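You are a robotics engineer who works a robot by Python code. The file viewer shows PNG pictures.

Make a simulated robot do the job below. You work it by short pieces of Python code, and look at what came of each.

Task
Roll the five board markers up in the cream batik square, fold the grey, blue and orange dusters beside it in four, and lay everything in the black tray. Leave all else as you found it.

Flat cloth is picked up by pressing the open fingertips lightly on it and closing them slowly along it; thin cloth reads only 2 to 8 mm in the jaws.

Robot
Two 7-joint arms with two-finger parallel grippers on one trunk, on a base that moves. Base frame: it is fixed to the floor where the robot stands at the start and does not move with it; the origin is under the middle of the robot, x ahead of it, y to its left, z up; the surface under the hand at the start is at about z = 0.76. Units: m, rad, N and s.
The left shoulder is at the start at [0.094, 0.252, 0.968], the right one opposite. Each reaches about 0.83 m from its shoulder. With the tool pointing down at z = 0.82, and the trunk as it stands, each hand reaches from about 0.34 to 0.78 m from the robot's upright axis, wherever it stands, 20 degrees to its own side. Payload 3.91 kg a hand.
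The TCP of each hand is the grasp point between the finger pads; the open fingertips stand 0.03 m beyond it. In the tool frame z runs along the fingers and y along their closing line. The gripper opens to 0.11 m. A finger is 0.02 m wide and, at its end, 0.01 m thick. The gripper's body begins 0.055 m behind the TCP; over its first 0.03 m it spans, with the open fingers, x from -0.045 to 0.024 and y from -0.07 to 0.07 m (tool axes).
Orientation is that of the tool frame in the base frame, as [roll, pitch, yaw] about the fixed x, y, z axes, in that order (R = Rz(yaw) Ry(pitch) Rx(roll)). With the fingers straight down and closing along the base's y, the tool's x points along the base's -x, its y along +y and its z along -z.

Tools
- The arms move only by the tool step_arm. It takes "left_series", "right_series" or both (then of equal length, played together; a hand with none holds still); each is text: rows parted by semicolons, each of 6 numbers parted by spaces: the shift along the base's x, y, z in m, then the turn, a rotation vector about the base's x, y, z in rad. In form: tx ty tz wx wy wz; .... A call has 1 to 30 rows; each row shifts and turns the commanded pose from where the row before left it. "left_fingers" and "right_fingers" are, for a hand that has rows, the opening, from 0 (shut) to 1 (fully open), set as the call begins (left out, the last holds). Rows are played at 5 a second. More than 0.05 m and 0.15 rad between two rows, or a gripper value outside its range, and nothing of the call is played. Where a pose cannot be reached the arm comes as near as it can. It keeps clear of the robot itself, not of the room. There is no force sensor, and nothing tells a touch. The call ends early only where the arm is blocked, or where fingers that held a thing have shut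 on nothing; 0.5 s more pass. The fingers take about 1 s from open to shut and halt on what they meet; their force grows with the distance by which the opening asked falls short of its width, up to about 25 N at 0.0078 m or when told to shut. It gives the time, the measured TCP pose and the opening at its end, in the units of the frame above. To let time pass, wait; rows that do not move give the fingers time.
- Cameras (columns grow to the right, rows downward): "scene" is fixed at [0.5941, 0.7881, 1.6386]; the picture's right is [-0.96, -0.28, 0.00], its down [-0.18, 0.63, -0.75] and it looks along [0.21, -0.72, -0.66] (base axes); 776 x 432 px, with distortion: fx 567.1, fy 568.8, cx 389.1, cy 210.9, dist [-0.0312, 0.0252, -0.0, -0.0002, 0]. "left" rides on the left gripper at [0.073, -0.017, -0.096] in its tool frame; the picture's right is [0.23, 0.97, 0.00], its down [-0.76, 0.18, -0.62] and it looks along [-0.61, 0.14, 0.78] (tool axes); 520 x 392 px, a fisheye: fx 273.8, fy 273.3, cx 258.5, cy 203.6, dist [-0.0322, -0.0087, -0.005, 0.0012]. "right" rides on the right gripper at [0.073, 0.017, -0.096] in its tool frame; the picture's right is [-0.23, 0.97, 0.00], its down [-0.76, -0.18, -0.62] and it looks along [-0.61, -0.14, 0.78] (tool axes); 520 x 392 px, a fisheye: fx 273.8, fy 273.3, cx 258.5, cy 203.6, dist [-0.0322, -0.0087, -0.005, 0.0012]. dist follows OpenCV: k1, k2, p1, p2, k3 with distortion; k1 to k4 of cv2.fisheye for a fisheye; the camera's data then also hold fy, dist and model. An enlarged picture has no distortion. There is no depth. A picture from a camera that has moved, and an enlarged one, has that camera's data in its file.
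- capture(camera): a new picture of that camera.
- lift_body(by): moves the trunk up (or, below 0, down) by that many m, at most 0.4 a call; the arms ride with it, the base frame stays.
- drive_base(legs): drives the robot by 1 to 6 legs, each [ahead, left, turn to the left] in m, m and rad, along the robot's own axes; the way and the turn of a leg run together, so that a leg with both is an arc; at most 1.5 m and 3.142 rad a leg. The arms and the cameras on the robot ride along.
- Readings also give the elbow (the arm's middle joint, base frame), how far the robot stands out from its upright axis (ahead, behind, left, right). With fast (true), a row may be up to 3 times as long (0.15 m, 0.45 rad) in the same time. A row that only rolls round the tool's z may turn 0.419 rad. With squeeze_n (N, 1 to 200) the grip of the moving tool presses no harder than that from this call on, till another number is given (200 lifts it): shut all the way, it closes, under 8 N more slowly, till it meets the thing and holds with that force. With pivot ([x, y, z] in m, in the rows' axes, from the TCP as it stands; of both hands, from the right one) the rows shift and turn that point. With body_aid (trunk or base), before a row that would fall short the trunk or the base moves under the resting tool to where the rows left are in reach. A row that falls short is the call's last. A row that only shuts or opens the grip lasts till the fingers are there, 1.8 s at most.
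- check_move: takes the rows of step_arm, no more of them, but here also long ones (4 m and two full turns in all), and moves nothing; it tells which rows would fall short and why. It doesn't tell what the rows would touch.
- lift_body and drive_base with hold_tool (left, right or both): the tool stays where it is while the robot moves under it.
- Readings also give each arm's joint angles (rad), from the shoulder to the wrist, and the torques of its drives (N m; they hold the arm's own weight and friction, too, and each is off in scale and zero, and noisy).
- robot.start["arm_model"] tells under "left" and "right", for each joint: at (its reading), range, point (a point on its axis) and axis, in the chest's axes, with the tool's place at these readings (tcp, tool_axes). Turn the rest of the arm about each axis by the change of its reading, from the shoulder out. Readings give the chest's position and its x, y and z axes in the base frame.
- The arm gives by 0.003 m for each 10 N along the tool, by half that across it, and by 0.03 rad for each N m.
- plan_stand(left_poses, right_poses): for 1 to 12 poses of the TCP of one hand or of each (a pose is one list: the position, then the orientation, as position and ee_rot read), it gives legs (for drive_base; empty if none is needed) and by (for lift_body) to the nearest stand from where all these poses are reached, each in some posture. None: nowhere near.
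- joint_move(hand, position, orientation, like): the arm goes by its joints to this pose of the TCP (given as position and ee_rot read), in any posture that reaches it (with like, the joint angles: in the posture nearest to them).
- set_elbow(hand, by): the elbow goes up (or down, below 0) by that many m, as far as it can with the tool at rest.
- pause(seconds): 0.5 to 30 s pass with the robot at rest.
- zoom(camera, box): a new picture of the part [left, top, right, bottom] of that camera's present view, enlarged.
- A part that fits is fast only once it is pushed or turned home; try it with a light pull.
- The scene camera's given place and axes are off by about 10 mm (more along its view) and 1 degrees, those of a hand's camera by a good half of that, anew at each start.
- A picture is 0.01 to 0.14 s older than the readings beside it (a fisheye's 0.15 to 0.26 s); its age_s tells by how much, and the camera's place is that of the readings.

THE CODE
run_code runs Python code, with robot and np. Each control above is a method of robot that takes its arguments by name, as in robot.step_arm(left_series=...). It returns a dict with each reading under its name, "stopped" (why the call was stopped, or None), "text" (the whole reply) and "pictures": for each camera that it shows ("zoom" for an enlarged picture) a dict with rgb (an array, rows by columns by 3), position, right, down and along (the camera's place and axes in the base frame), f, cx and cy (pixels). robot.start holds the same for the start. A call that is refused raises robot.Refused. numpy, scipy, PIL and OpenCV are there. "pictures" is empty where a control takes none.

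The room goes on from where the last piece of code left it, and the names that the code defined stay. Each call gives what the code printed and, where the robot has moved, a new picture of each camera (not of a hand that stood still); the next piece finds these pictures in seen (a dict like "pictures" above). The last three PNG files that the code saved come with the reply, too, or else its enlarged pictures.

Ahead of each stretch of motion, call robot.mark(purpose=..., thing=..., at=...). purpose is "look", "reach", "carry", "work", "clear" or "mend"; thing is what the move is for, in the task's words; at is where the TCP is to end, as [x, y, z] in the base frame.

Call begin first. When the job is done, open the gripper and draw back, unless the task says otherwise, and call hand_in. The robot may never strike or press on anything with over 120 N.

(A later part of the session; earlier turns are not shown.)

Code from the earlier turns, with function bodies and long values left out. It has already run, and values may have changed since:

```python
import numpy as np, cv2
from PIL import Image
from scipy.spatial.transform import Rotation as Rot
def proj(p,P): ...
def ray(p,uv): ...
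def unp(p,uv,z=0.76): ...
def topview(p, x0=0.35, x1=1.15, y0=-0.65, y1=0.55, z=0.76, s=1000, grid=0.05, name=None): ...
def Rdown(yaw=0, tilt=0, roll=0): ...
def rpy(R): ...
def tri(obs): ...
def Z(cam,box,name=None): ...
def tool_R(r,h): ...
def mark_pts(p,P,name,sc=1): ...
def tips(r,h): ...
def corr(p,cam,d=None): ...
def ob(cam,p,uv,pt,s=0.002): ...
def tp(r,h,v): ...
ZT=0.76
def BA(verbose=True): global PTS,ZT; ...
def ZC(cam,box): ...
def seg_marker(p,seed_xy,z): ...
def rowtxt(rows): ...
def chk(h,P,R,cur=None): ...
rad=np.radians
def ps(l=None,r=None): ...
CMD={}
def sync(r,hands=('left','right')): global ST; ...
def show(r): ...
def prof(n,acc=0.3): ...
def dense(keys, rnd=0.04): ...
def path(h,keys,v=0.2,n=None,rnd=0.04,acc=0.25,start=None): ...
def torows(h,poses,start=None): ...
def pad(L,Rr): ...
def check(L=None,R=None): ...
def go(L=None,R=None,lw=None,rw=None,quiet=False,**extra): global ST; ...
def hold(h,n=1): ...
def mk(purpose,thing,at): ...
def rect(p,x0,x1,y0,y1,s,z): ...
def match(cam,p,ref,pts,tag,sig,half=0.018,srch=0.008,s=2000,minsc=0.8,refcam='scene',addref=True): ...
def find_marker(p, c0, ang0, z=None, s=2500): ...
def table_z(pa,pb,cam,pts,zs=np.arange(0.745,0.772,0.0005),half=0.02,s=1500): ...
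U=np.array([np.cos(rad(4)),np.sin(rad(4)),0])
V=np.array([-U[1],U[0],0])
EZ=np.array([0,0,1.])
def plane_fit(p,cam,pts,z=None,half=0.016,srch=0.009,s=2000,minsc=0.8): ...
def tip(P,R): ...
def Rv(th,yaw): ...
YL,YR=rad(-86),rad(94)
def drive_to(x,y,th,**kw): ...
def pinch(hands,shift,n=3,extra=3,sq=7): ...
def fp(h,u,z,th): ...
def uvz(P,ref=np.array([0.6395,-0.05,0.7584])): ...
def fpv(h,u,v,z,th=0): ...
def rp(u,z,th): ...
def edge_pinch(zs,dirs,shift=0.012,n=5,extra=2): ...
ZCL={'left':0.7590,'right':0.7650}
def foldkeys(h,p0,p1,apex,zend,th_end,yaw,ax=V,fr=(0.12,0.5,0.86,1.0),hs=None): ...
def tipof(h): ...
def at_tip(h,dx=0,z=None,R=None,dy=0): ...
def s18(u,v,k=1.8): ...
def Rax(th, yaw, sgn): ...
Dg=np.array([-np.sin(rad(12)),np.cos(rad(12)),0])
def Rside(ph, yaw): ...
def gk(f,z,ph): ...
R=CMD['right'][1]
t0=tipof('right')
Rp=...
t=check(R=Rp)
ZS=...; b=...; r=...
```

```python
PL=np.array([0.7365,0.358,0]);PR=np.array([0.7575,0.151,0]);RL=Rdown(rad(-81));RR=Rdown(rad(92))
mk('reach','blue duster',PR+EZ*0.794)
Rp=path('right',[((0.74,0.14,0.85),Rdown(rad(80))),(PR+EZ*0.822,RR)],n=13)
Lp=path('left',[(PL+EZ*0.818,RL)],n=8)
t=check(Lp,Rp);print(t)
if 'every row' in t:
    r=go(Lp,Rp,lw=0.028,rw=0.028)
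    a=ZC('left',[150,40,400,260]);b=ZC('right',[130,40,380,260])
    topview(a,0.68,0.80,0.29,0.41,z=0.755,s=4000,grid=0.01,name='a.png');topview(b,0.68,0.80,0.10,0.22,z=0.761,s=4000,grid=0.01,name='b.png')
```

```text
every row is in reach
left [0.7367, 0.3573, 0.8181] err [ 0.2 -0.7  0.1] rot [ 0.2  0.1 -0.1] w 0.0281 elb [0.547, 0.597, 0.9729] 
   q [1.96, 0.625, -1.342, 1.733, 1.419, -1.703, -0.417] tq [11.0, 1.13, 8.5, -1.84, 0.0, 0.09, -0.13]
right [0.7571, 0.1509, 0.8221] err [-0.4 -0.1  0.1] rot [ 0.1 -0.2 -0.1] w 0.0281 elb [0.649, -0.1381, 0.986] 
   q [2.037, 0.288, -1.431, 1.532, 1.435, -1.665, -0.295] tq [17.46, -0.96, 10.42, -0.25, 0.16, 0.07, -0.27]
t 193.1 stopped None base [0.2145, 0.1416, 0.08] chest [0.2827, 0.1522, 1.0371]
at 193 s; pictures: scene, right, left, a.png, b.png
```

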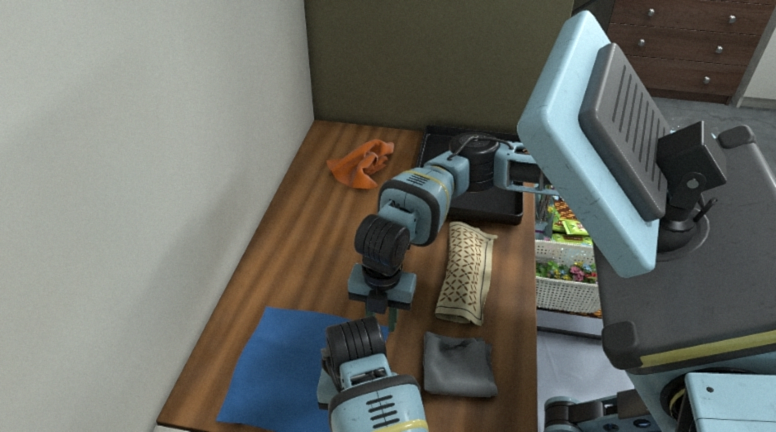

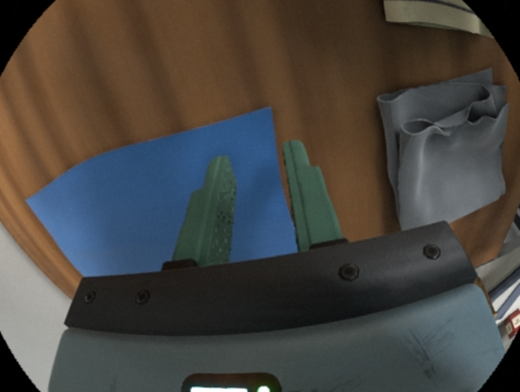

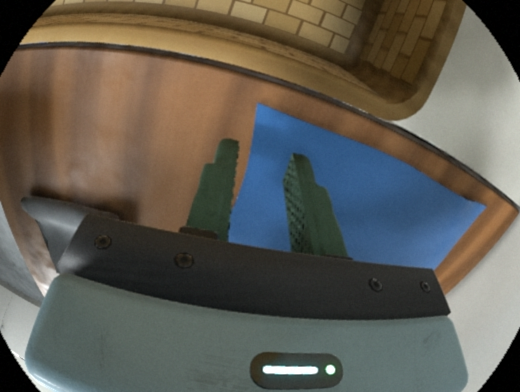

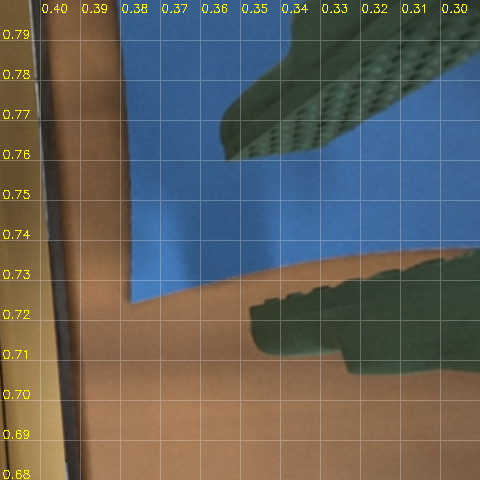

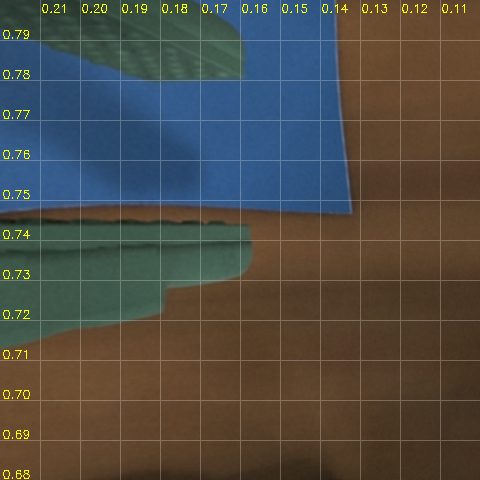

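```python
PL=np.array([0.740,0.3565,0]);PR=np.array([0.758,0.152,0])
r=go(path('left',[(PL+EZ*0.80,RL),(PL+EZ*0.786,RL)],n=5,rnd=0.008),path('right',[(PR+EZ*0.805,RR),(PR+EZ*0.7925,RR)],n=5,rnd=0.008))
el=r['left_position'][2]-0.786;er=r['right_position'][2]-0.7925
if el>0.0015 and er>0.0015:
    mk('work','blue duster',[0.81,0.15,0.80])
    r=edge_pinch({'left':0.786,'right':0.7925},{'left':np.array([np.cos(rad(9)),np.sin(rad(9)),0]),'right':U},shift=0.011)
a=Z('left',[200,90,330,200]);b=Z('right',[190,90,320,200])
```

```text
left [0.7401, 0.3559, 0.7893] err [ 0.1 -0.6  3.3] rot [ 0.2 -0.1 -0.1] w 0.0278 elb [0.5459, 0.595, 0.963] 
   q [1.929, 0.618, -1.384, 1.709, 1.379, -1.644, -0.429] tq [9.35, 0.31, 5.88, -1.82, -0.12, 0.28, -0.27]
right [0.757, 0.1516, 0.7953] err [-1.  -0.4  2.8] rot [ 0.  -0.5 -0.2] w 0.0281 elb [0.647, -0.137, 0.9761] 
   q [2.005, 0.286, -1.471, 1.525, 1.405, -1.613, -0.297] tq [16.1, -1.54, 8.89, -0.06, 0.36, 0.14, -0.3]
t 194.5 stopped None base [0.2145, 0.1416, 0.08] chest [0.282, 0.1523, 1.0376]
left [0.7513, 0.3573, 0.7897] err [ 0.4 -0.9  3.7] rot [ 0.  -0.  -0.1] w 0.0023 elb [0.55, 0.59, 0.9628] 
   q [1.932, 0.599, -1.381, 1.655, 1.381, -1.642, -0.464] tq [8.89, 0.89, 6.14, -1.69, 0.04, 0.04, -0.19]
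right [0.7689, 0.1521, 0.7954] err [-0.1 -0.7  2.9] rot [ 0.2 -0.2 -0.1] w 0.0029 elb [0.6482, -0.132, 0.9762] 
   q [2.007, 0.272, -1.466, 1.468, 1.408, -1.611, -0.34] tq [15.54, -1.45, 8.99, -0.7, 0.27, -0.09, -0.35]
t 196.3 stopped None base [0.2146, 0.1416, 0.08] chest [0.282, 0.1523, 1.0375]
at 196 s; pictures: scene, right, left, 472_zoom.png, 473_zoom.png
```

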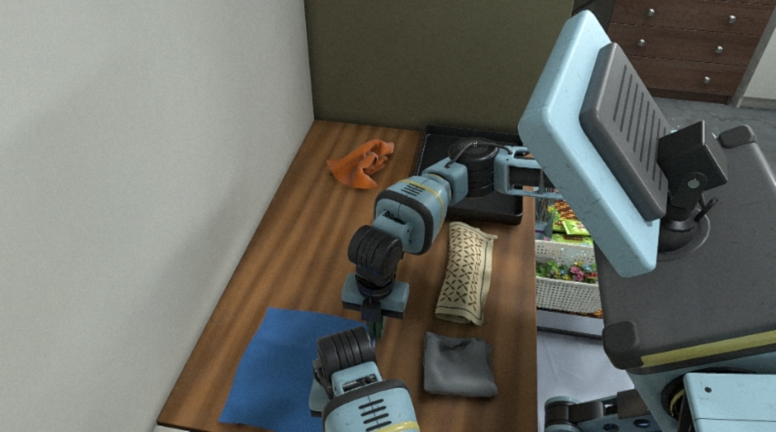

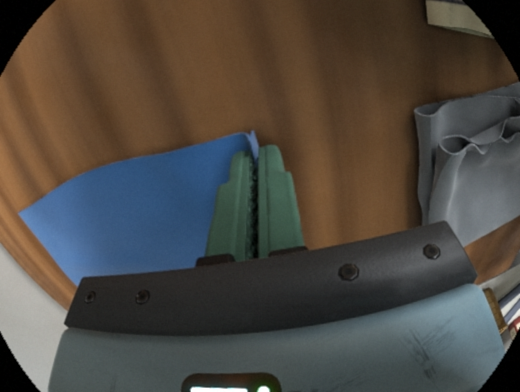

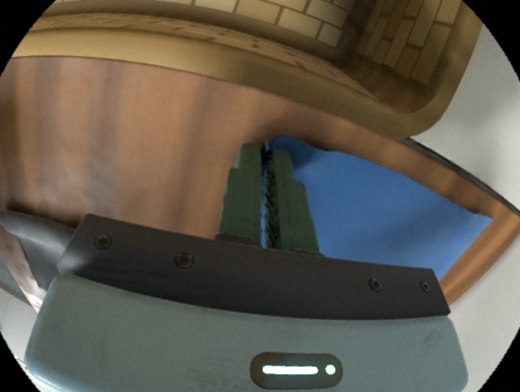

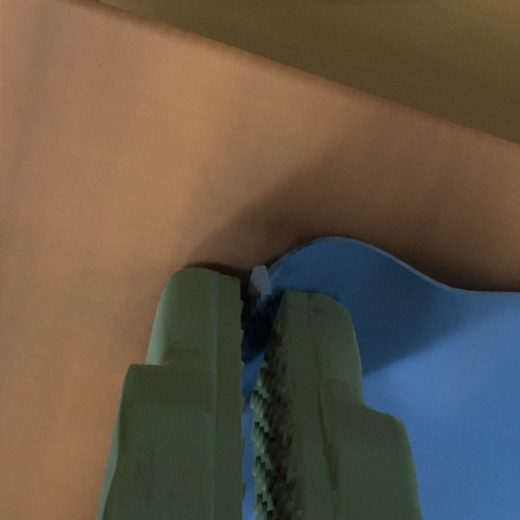

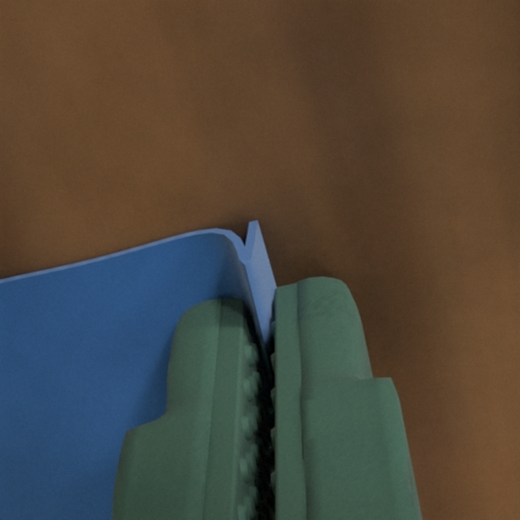

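```python
r=go(hold('left',1),hold('right',1),lw=0,rw=0,squeeze_n=12,quiet=True);print(r['left_width'],r['right_width'])
tl,tr=tipof('left'),tipof('right');print(tl,tr,np.linalg.norm((tl-tr)[:2]))
Lp=path('left',[tip((0.742,0.349,0.81),Rdown(rad(-83))),tip((0.672,0.325,0.870),Rv(rad(-15),YL))],n=11)
Rp=path('right',[tip((0.760,0.143,0.816),Rdown(rad(93))),tip((0.689,0.1185,0.876),Rv(rad(-15),YR))],n=11)
t=check(Lp,Rp);print(t)
if 'every row' in t:
    r=go(Lp,Rp)
    a=ZC('left',[200,30,480,260]);b=ZC('right',[50,30,330,270]);ZS=ZC('scene',[290,290,470,432])
```

```text
0.0026 0.0026
[0.75086457 0.35822078 0.756     ] [0.7689732  0.15276732 0.7625    ] 0.206249959871342
every row is in reach
left [0.6641, 0.3238, 0.8996] err [-0.2 -0.7  0.6] rot [-0.1  0.3  0. ] w 0.0023 elb [0.541, 0.611, 1.011] 
   q [2.08, 0.674, -1.283, 2.173, 1.384, -1.772, -0.138] tq [9.12, 1.08, 7.19, -3.41, -0.39, -0.27, -0.29]
right [0.6807, 0.1172, 0.9059] err [-0.6 -0.8  0.9] rot [ 0.1  0.  -0. ] w 0.0026 elb [0.6401, -0.1899, 1.034] 
   q [2.175, 0.449, -1.379, 2.058, 1.4, -1.749, 0.01] tq [14.85, -1.18, 9.94, -2.13, 0.03, -0.33, -0.39]
t 199.5 stopped None base [0.2145, 0.1416, 0.08] chest [0.2824, 0.1519, 1.0381]
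at 200 s; pictures: scene, right, left, 478_zoom.png, 479_zoom.png, 480_zoom.png
```

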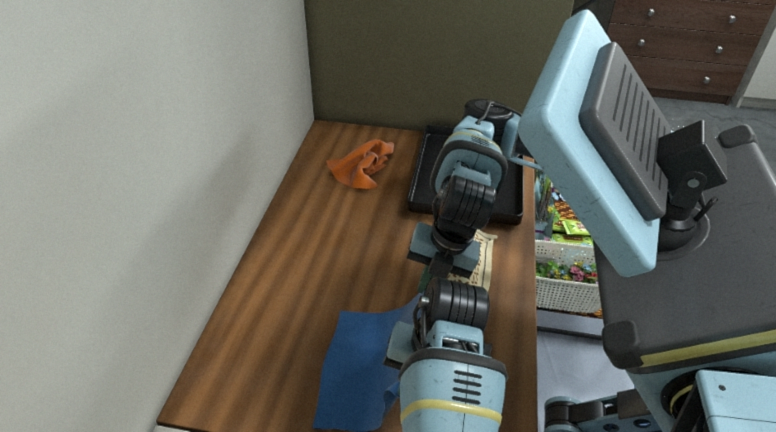

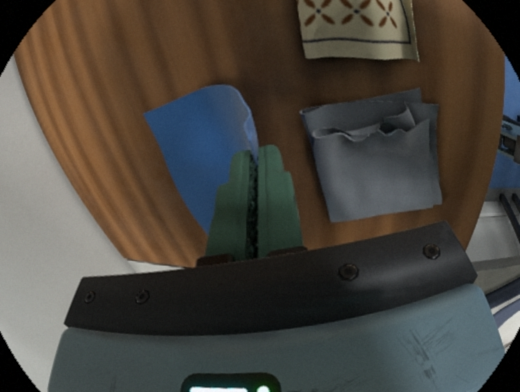

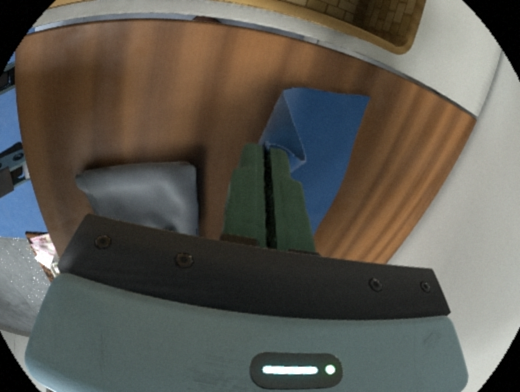

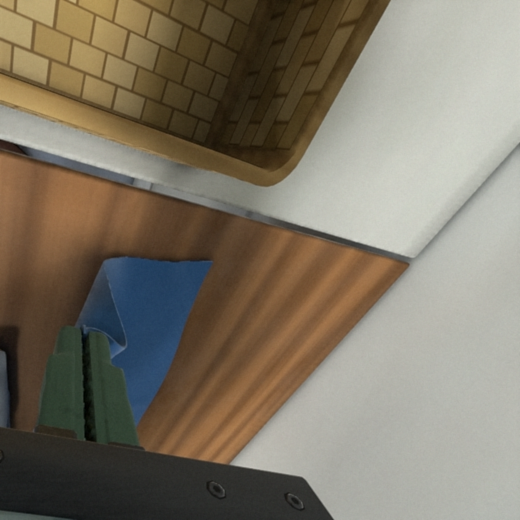

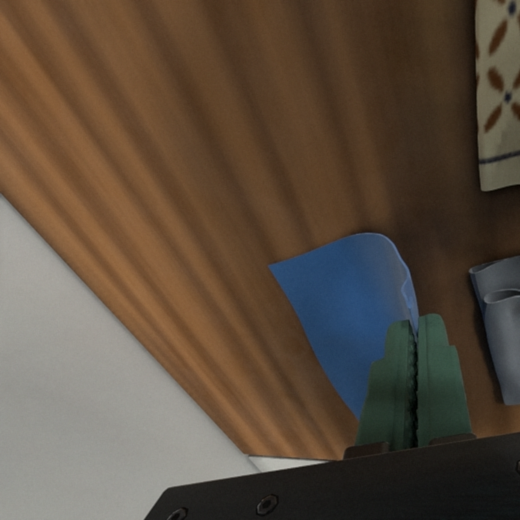

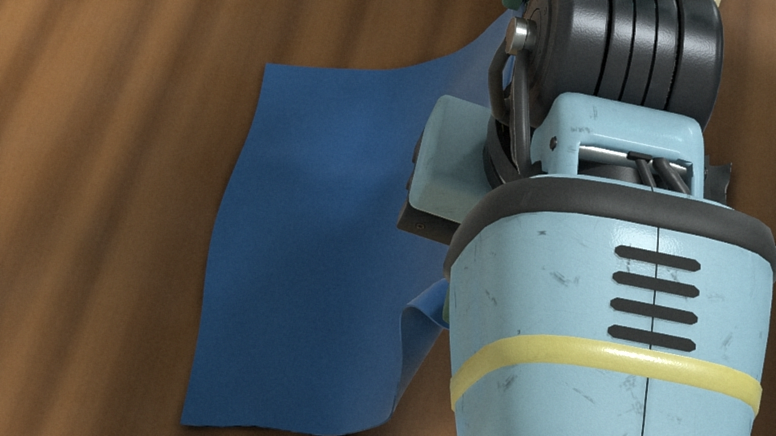

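```python
FLc=unp(a,[(212,261)],0.755)[0];FRc=unp(b,[(270,265)],0.761)[0];print(FLc.round(4),FRc.round(4),unp(ZS,[(181,424),(266,64),(215,230)],ZT+0.002).round(4))
ef=(FLc-FRc);ef[2]=0;ef/=np.linalg.norm(ef);Ub=np.array([ef[1],-ef[0],0]);print(np.degrees(np.arctan2(Ub[1],Ub[0])))
TL=FLc-ef*0.0215-Ub*0.022;TR=FRc+ef*0.0205-Ub*0.026;print(TL,TR,np.linalg.norm((TL-TR)[:2]))
for th in (0,10,15,20): print(th,chk('right',*tip(np.r_[TR[:2],0.785],Rv(rad(th),YR)))[:90],chk('left',*tip(np.r_[TL[:2],0.78],Rv(rad(th),YL)))[:90])
```

```text
[0.8169 0.3627 0.755 ] [0.8572 0.1185 0.761 ] [[0.8208 0.3658 0.7584]
 [0.8558 0.1187 0.7584]
 [0.8448 0.2457 0.7584]]
9.350166114441073
[0.79873287 0.33789035 0.755     ] [0.82817488 0.13446029 0.761     ] 0.205549553587517
0 every row is in reach every row is in reach
10 every row is in reach every row is in reach
15 every row is in reach every row is in reach
20 every row is in reach every row is in reach
at 200 s; pictures: scene
```

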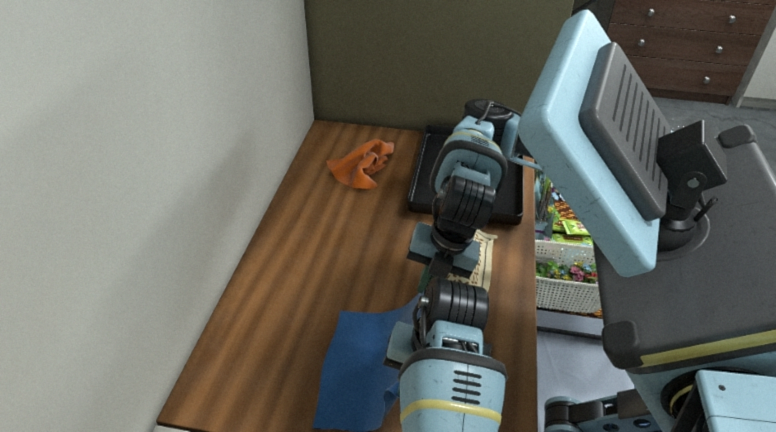

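```python
YLb,YRb=rad(-81),rad(98)
def bk(h,f,z,th):
    T_=TL if h=='left' else TR;p=T_-Ub*0.104*(1-f);p=np.r_[p[:2],ZCL[h]+z]
    return tip(p,Rax(rad(th),YLb,1) if h=='left' else Rax(rad(th),YRb,-1))
K=[(0.0,0.09,-4),(0.68,0.048,13),(0.98,0.022,20)]
P={h:path(h,[bk(h,*k) for k in K],n=12,rnd=0.03) for h in('left','right')}
t=check(P['left'],P['right']);print(t)
if 'every row' in t:
    r=go(P['left'],P['right'])
    a=ZC('left',[130,30,400,250]);b=ZC('right',[130,30,400,250]);ZS=ZC('scene',[290,290,470,432])
```

```text
every row is in reach
left [0.8063, 0.3384, 0.8096] err [-0.5 -0.8  0.4] rot [-0.   0.1 -0.1] w 0.0021 elb [0.5982, 0.492, 0.979] 
   q [2.0, 0.274, -1.342, 0.956, 1.576, -1.881, -0.792] tq [13.67, 0.74, 6.63, -1.2, 0.1, -0.09, -0.11]
right [0.8354, 0.1341, 0.8159] err [-0.9 -1.5  0.7] rot [-0.  -0.2 -0.1] w 0.0026 elb [0.6459, -0.032, 0.9991] 
   q [2.072, -0.028, -1.428, 0.6, 1.585, -1.864, -0.979] tq [20.79, -1.05, 6.46, -0.21, 0.24, -0.2, -0.28]
t 202.5 stopped None base [0.2145, 0.1416, 0.08] chest [0.2823, 0.1519, 1.0381]
at 203 s; pictures: scene, right, left, 493_zoom.png, 494_zoom.png, 495_zoom.png
```

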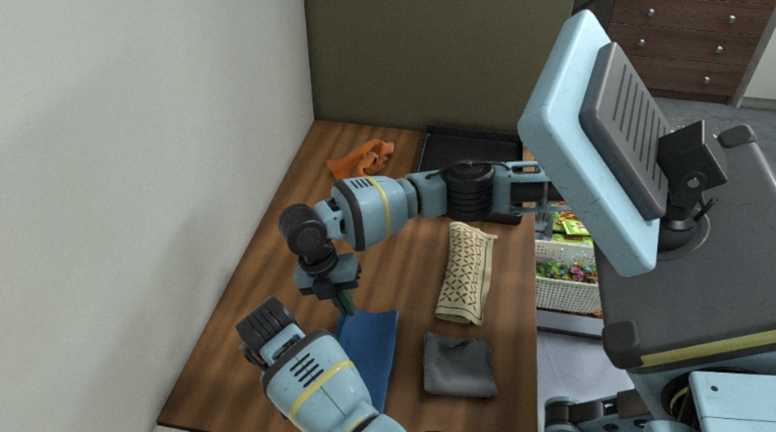

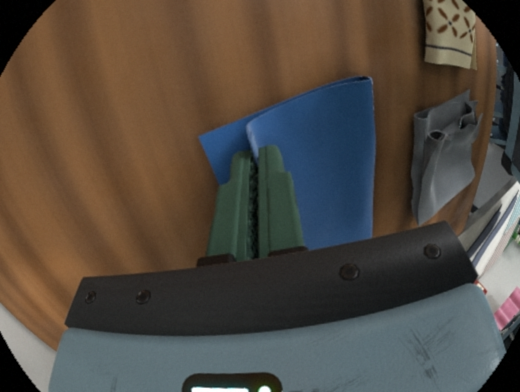

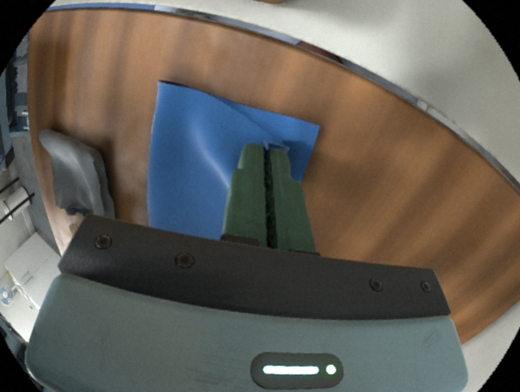

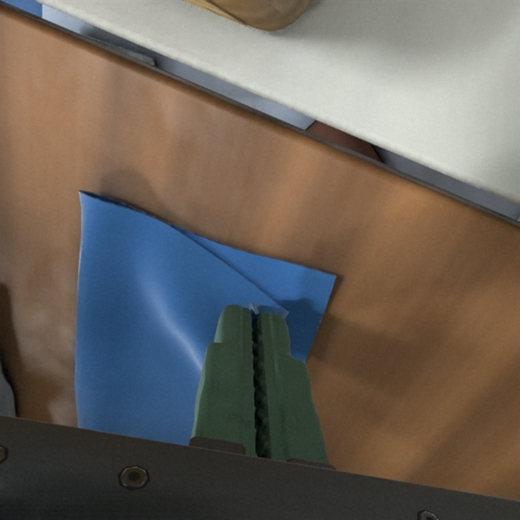

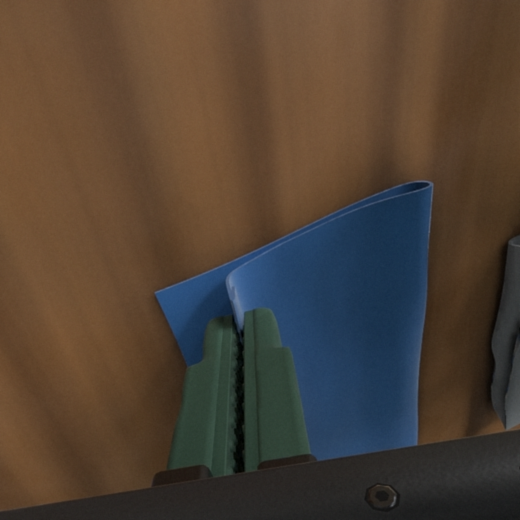

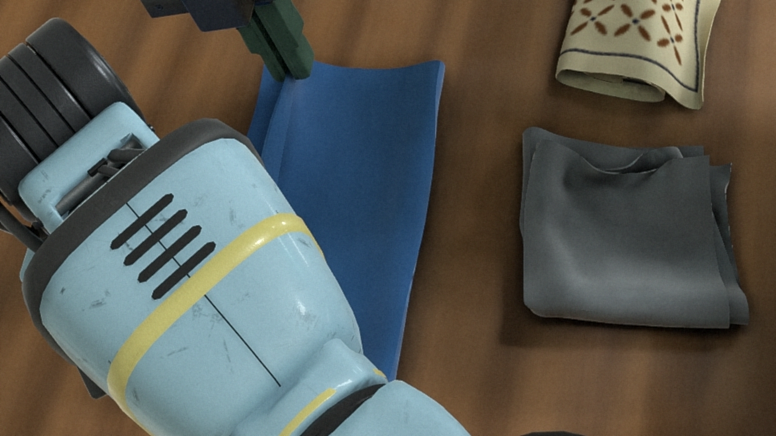

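```python
print('L far',unp(a,[(337,276)],0.755).round(4),'fold',unp(a,[(80,191)],0.762).round(4),'tip',tipof('left').round(4))
print('R far',unp(b,[(155,292)],0.761).round(4),'fold',unp(b,[(432,184)],0.768).round(4),'tip',tipof('right').round(4))
a2=Z('left',[215,110,320,190]);b2=Z('right',[200,100,305,180])
```

```text
L far [[0.8142 0.3618 0.755 ]] fold [[0.7025 0.3427 0.762 ]] tip [0.7967 0.3376 0.781 ]
R far [[0.852  0.1205 0.761 ]] fold [[0.7334 0.0991 0.768 ]] tip [0.8261 0.1341 0.787 ]
at 203 s; pictures: 497_zoom.png, 498_zoom.png
```

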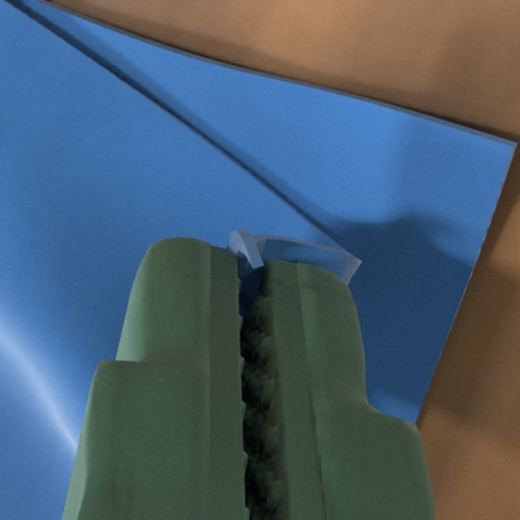

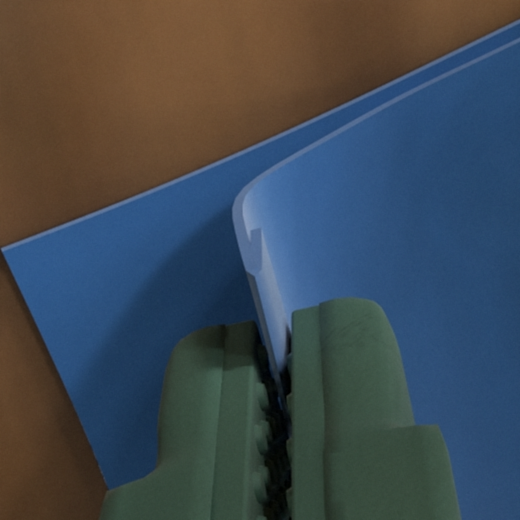

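```python
def Rb(h,th): return Rax(rad(th),YLb,1) if h=='left' else Rax(rad(th),YRb,-1)
B0={'left':tipof('left')-Ub*0.008,'right':tipof('right')-Ub*0.003}
def bp(h,u,z,th): p=B0[h]+Ub*u;return tip(np.r_[p[:2],ZCL[h]+z],Rb(h,th))
HH=('left','right')
P={h:path(h,[bp(h,0,0.009,15)],n=3) for h in HH};r=go(P['left'],P['right'],quiet=True)
P={h:[bp(h,0.003*(i+1),0.009,15-2*(i+1)) for i in range(3)] for h in HH};r=go(P['left'],P['right'],lw=0.026,rw=0.026,squeeze_n=200,quiet=True)
a2=Z('left',[195,90,340,210]);b2=Z('right',[180,90,325,210])
P={h:path(h,[bp(h,0.018,0.0055,0),bp(h,0.05,0.0055,-8)],n=7,rnd=0.01) for h in HH}
for h in HH: P[h]+=path(h,[bp(h,0.052,0.045,-8)],n=4,start=P[h][-1])
t=check(P['left'],P['right']);print(t)
if 'every row' in t:
    mk('clear','blue duster',P['right'][-1][0])
    r=go(P['left'],P['right'])
    a=ZC('left',[60,30,330,250]);b=ZC('right',[200,30,470,250]);ZS=ZC('scene',[290,290,470,432])
    Image.fromarray(np.hstack([a2['rgb'],b2['rgb']])).save('a.png');Image.fromarray(np.hstack([a['rgb'],b['rgb']])).save('b.png');Image.fromarray(ZS['rgb']).save('c.png')
```

```text
every row is in reach
left [0.8356, 0.3436, 0.8348] err [-0.4 -0.4  1.1] rot [0.1 0.1 0.2] w 0.0263 elb [0.5811, 0.5439, 0.9952] 
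   q [2.053, 0.442, -1.389, 1.365, 1.323, -1.6, -0.588] tq [12.27, 1.08, 7.94, -2.4, -0.21, 0.17, -0.08]
right [0.8698, 0.1404, 0.8401] err [-0.5 -1.1  0.4] rot [ 0.1 -0.2  0. ] w 0.0255 elb [0.653, -0.1059, 1.014] 
   q [2.124, 0.194, -1.478, 1.122, 1.388, -1.532, -0.709] tq [19.51, -0.9, 9.78, -0.53, 0.1, 0.06, -0.31]
t 207.2 stopped None base [0.2145, 0.1416, 0.08] chest [0.2827, 0.1524, 1.0373]
at 207 s; pictures: scene, right, left, a.png, b.png, c.png
```

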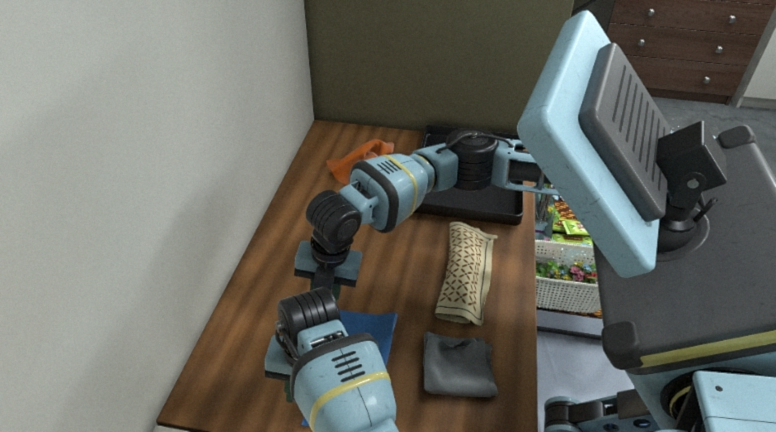

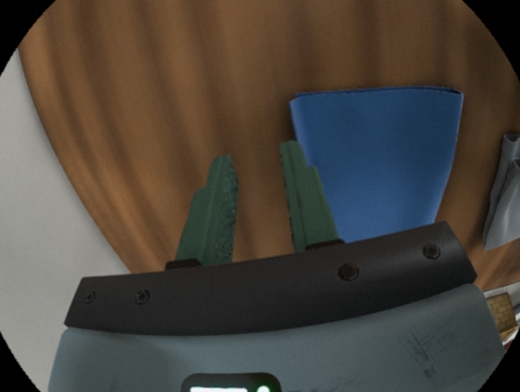

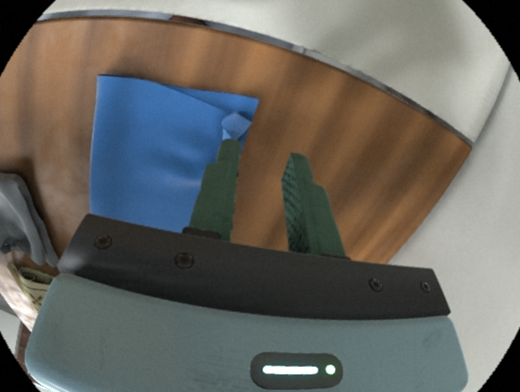

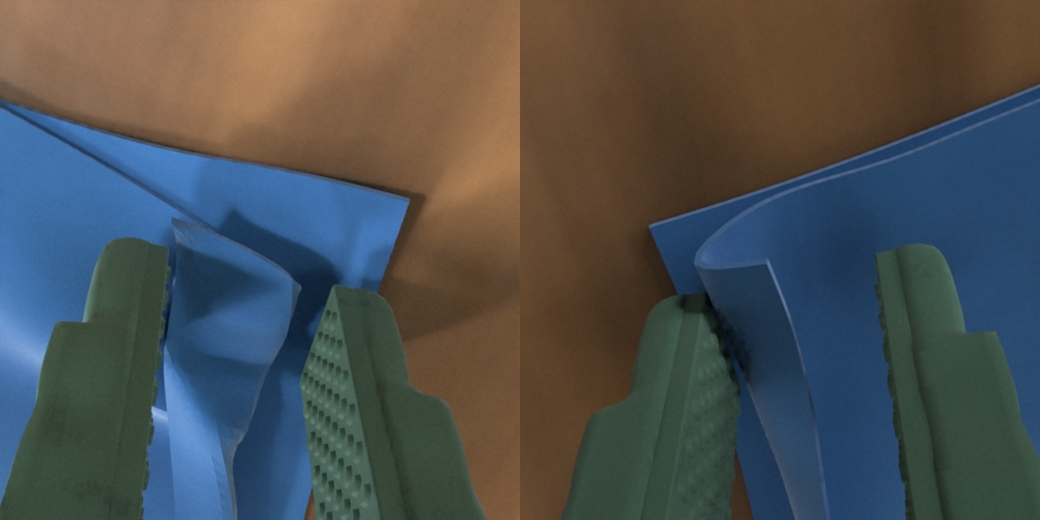

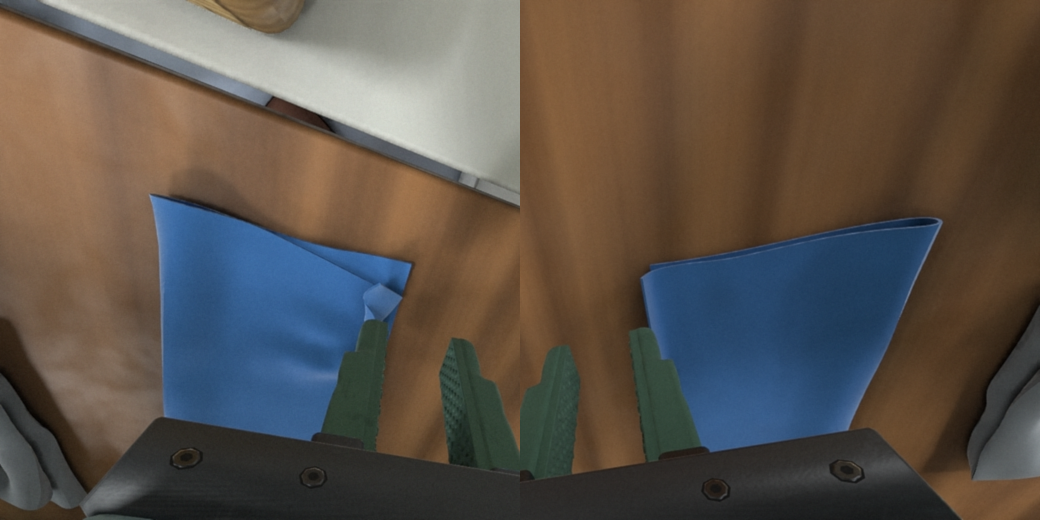

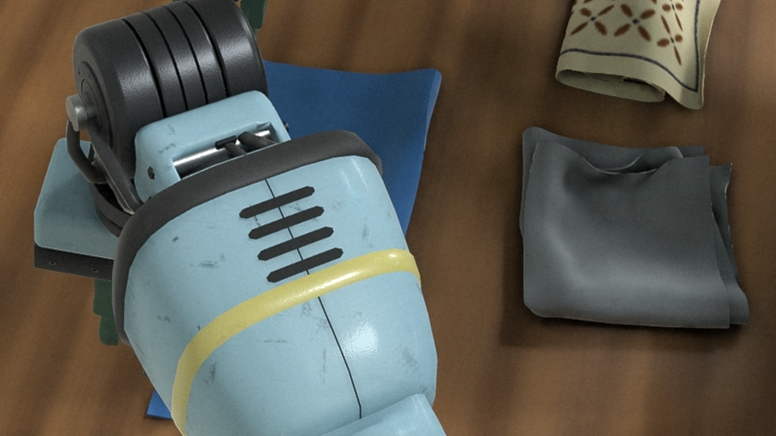

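```python
a=ZC('left',[190,75,290,175]);topview(a,0.76,0.84,0.29,0.38,z=0.757,s=6000,grid=0.01,name='a.png');Image.fromarray(a['rgb']).save('b.png')
b=ZC('right',[260,60,480,250]);topview(b,0.70,0.88,0.08,0.28,z=0.763,s=3000,grid=0.01,name='c.png')
```

```text
at 207 s; pictures: a.png, b.png, c.png
```

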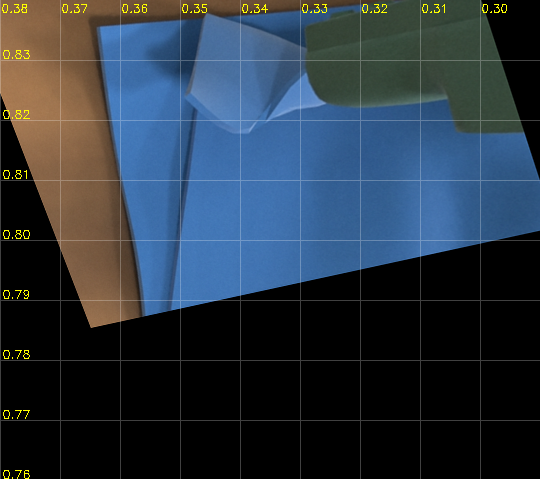

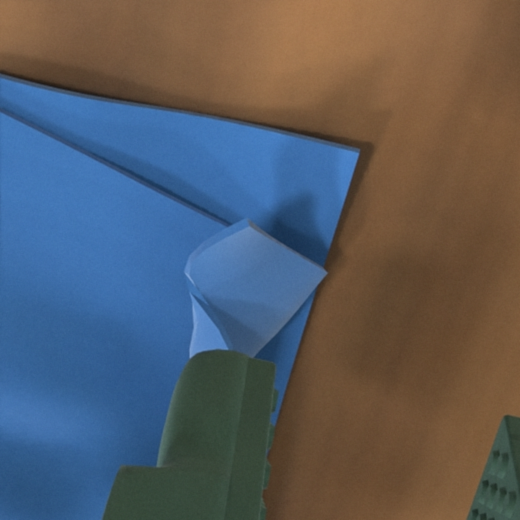

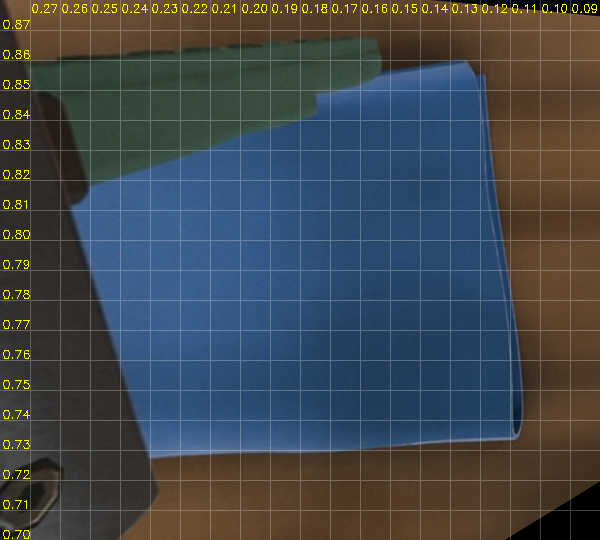

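```python
a=ZC('left',[80,55,275,240]);topview(a,0.69,0.86,0.22,0.39,z=0.757,s=3500,grid=0.01,name='a.png')
for ph in (30,40,50): print(ph,chk('left',*tip((0.797,0.14,0.785),Rside(rad(ph),rad(6))))[:200])
```

```text
30 left hand would fall short: row 1 (row 1: the arm would meet the other arm; short by 0.121 m and 0.838 rad; no clear posture reaches the last pose from here; it does with the base 0.0 m ahead and -0.1
40 left hand would fall short: row 1 (row 1: the arm would meet the other arm; short by 0.129 m and 0.908 rad; no clear posture reaches the last pose from here; it does with the base 0.0 m ahead and -0.1
50 left hand would fall short: row 1 (row 1: the arm would meet the other arm; short by 0.136 m and 0.977 rad; no clear posture reaches the last pose from here; it does with the base 0.141 m ahead and -0
at 207 s; pictures: scene, a.png
```

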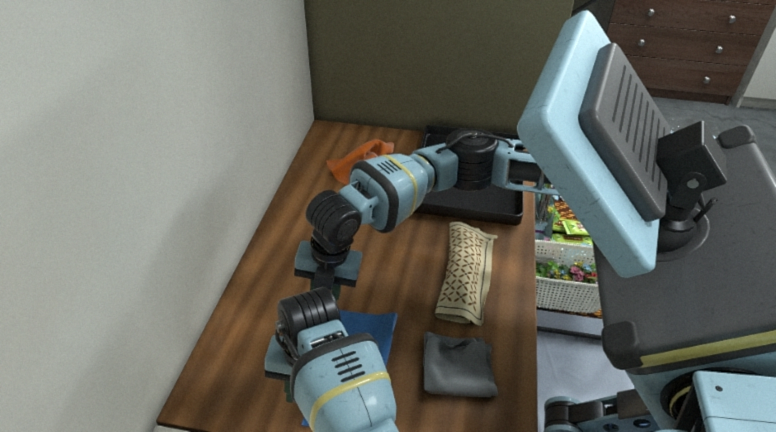

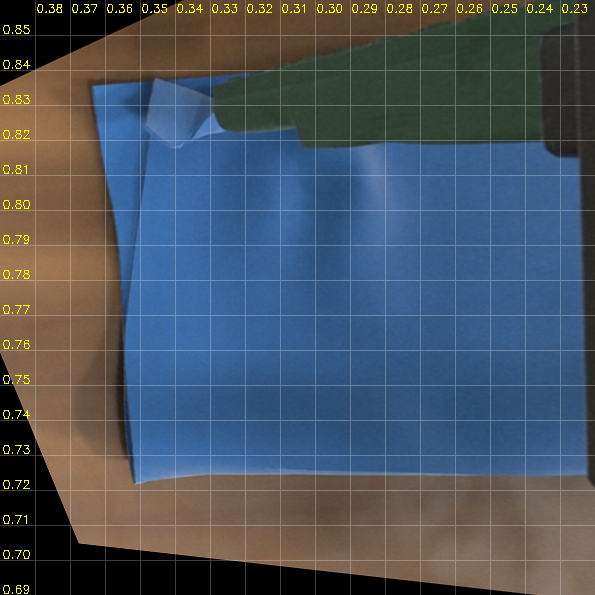

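```python
Rg=Rot.from_rotvec(U*rad(-1)).as_matrix()@Rdown(rad(3),rad(9))
g=np.array([0.781,0.343,0])
mk('reach','blue duster',tip(g+EZ*0.765,Rg)[0])
Lp=path('left',[((0.80,0.37,0.90),Rv(0,YL)),((0.60,0.47,0.92),Rdown(rad(-60)))],n=10)
Rp=path('right',[tip((0.80,0.20,0.84),Rdown(rad(50),rad(4))),tip(g+EZ*0.83-V*0.02,Rg),tip(g+EZ*0.79,Rg)],n=16,rnd=0.04)
t=check(Lp,Rp+[tip(g+EZ*0.764,Rg)]);print(t)
if 'every row' in t:
    r=go(Lp,Rp,rw=0.03)
    b=ZC('right',[150,20,400,250]);topview(b,0.70,0.86,0.28,0.42,z=0.764,s=4000,grid=0.01,name='a.png');Image.fromarray(b['rgb']).save('b.png')
```

```text
right hand would fall short: row 14, 15, 16 (row 14: the arm would meet the robot's body; short by 0.008 m and 0.017 rad; no clear posture reaches the last pose from here; it does with the base 0.1 m ahead and 0.0 to the left; it does with the tool turned by [0.192, -0.175, 0.035] rad about the base axes; with body_aid the robot looks for a place from which the rows are in reach)
at 207 s; pictures: scene
```

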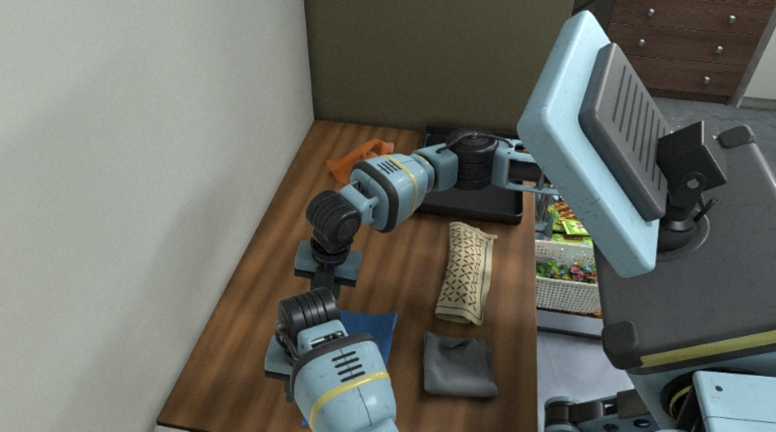

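```python
for tl_ in (13,15,17,20):
    Rg=Rot.from_rotvec(U*rad(-1)).as_matrix()@Rdown(rad(3),rad(tl_))
    g=np.array([0.783,0.343,0])
    Rp=path('right',[tip((0.80,0.20,0.84),Rdown(rad(50),rad(8))),tip(g+EZ*0.825-V*0.025,Rg),tip(g+EZ*0.79,Rg)],n=16,rnd=0.04)
    t=check(Lp,Rp+[tip(g+EZ*0.764+V*0.004,Rg)]);print(tl_,t[:200])
    if 'every row' in t: break
if 'every row' in t:
    r=go(Lp,Rp,rw=0.03)
    b=ZC('right',[150,20,400,250]);topview(b,0.70,0.86,0.28,0.42,z=0.764,s=4000,grid=0.01,name='a.png');Image.fromarray(b['rgb']).save('b.png')
```

```text
13 right hand would fall short: row 15, 16, 17 (row 15: the arm would meet the robot's body; short by 0.009 m and 0.0 rad; no clear posture reaches the last pose from here; it does with the base 0.1 m ah
15 right hand would fall short: row 15, 16, 17 (row 15: the arm would meet the robot's body; short by 0.004 m and 0.0 rad; no clear posture reaches the last pose from here; it does with the base 0.1 m ah
17 right hand would fall short: row 16, 17 (row 16: the arm would meet the robot's body; short by 0.006 m and 0.0 rad; no clear posture reaches the last pose from here; it does with the base 0.1 m ahead 
20 every row is in reach
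left [0.5998, 0.469, 0.9203] err [-0.2 -1.   0.3] rot [ 0.  -0.1 -0.2] w 0.0263 elb [0.42, 0.7079, 1.0331] 
   q [2.154, 1.141, -1.26, 2.227, 1.747, -1.81, -0.024] tq [6.5, 0.76, 7.0, -3.17, -0.07, 0.2, -0.11]
right [0.7718, 0.3418, 0.8188] err [-0.9 -1.2  0.6] rot [ 0.1 -0.2 -0.3] w 0.0296 elb [0.62, 0.0451, 0.994] 
   q [2.061, -0.272, -1.511, 1.035, 1.089, -1.525, 1.335] tq [16.71, -2.34, 8.94, -0.27, -0.19, 0.2, -0.3]
t 210.7 stopped None base [0.2145, 0.1415, 0.08] chest [0.2827, 0.1523, 1.0375]
at 211 s; pictures: scene, right, left, a.png, b.png
```

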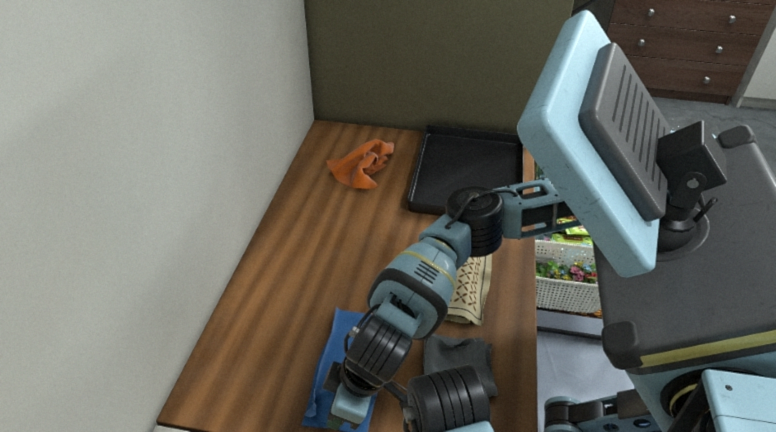

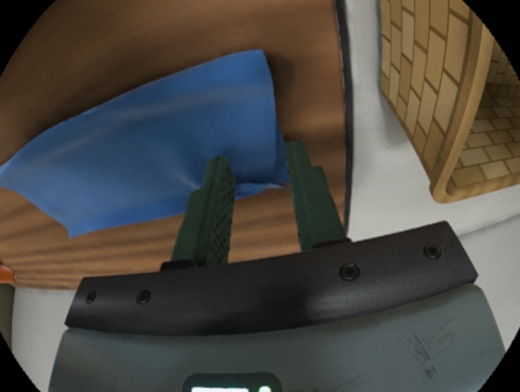

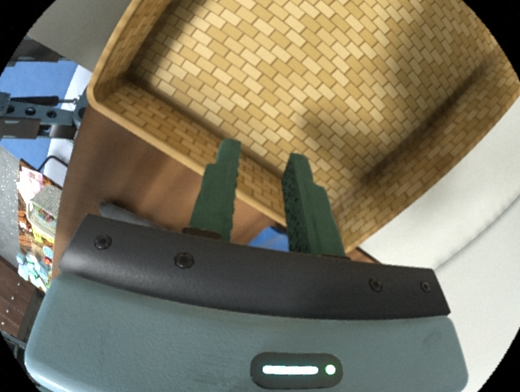

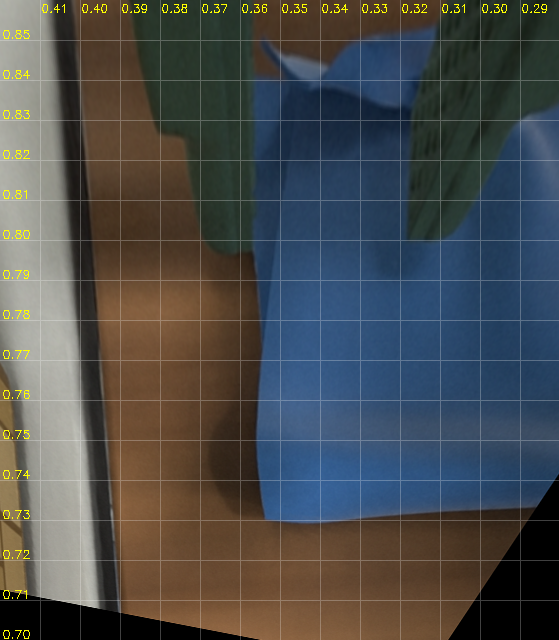

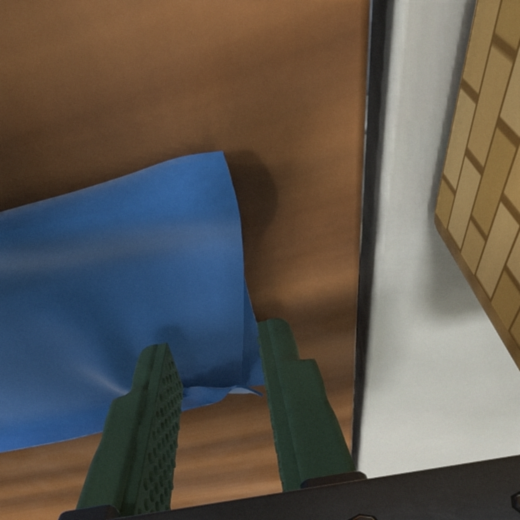

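```python
g=np.array([0.791,0.3448,0])
Rp=path('right',[tip(g+EZ*0.778,Rg),tip(g+EZ*0.7645,Rg)],n=4,rnd=0.006);t=check(R=Rp);print(t)
if 'every row' in t:
    r=go(R=Rp,quiet=True);print(r['right_position'],CMD['right'][0].round(4))
    if r['right_position'][2]-CMD['right'][0][2]>0.0015:
        mk('work','blue duster',[0.797,0.115,0.81])
        r=edge_pinch({'right':CMD['right'][0][2]},-V,shift=0.011,n=5,extra=3)
b=Z('right',[170,50,350,210])
```

```text
right hand would fall short: row 2 (row 2: the arm would meet the robot's body; short by 0.007 m and 0.0 rad; another posture of the arm reaches the last pose; with body_aid the robot looks for a place from which the rows are in reach)
at 211 s; pictures: scene, 526_zoom.png
```

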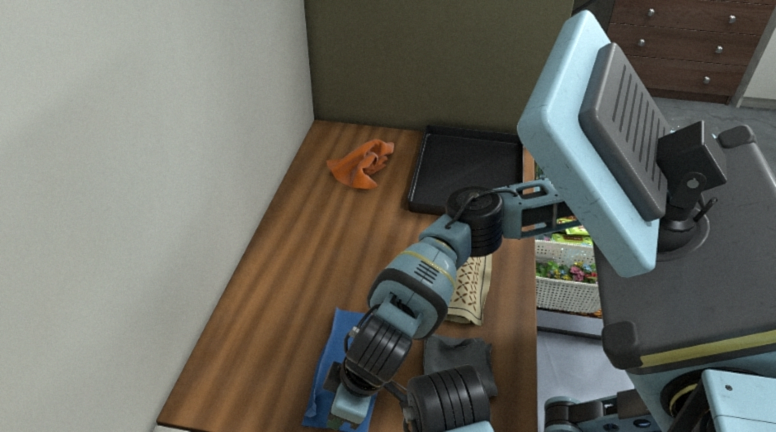

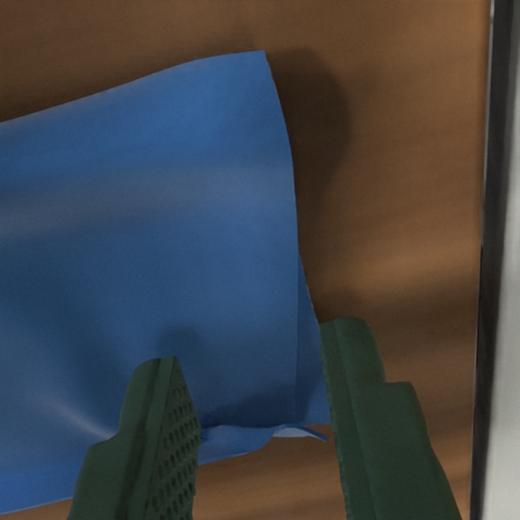

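```python
for tl_,gx in ((21.5,0.789),(23,0.789),(24,0.787)):
    Rg=Rot.from_rotvec(U*rad(-0.5)).as_matrix()@Rdown(rad(3),rad(tl_));g=np.array([gx,0.3448,0])
    Rp=path('right',[tip(g+EZ*0.778,Rg),tip(g+EZ*0.7648,Rg)],n=4,rnd=0.006);t=check(R=Rp);print(tl_,t)
    if 'every row' in t: break
if 'every row' in t:
    r=go(R=Rp,quiet=True);print(r['right_position'],CMD['right'][0].round(4))
    if r['right_position'][2]-CMD['right'][0][2]>0.0015:
        mk('work','blue duster',[0.797,0.115,0.81])
        r=edge_pinch({'right':CMD['right'][0][2]},-V,shift=0.011,n=5,extra=3)
b=Z('right',[170,50,350,210])
```

```text
21.5 every row is in reach
[0.7774, 0.3432, 0.7975] [0.778  0.3445 0.7927]
left [0.5992, 0.4688, 0.9206] err [-0.8 -1.2  0.6] rot [ 0.  -0.1 -0.2] w 0.0263 elb [0.42, 0.7079, 1.0331] 
   q [2.154, 1.143, -1.26, 2.227, 1.747, -1.808, -0.026] tq [6.69, 0.93, 7.44, -3.48, 0.05, 0.14, -0.04]
right [0.7779, 0.3316, 0.7976] err [-0.9 -1.9  4.9] rot [-0.3 -0.3 -0.1] w 0.0044 elb [0.6231, 0.0338, 0.98] 
   q [2.021, -0.237, -1.534, 1.073, 1.035, -1.491, 1.351] tq [12.72, -2.91, 6.46, -0.98, 0.62, 0.24, -0.33]
t 213.8 stopped None base [0.2145, 0.1416, 0.082] chest [0.282, 0.1521, 1.0376]
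at 214 s; pictures: scene, right, 531_zoom.png
```

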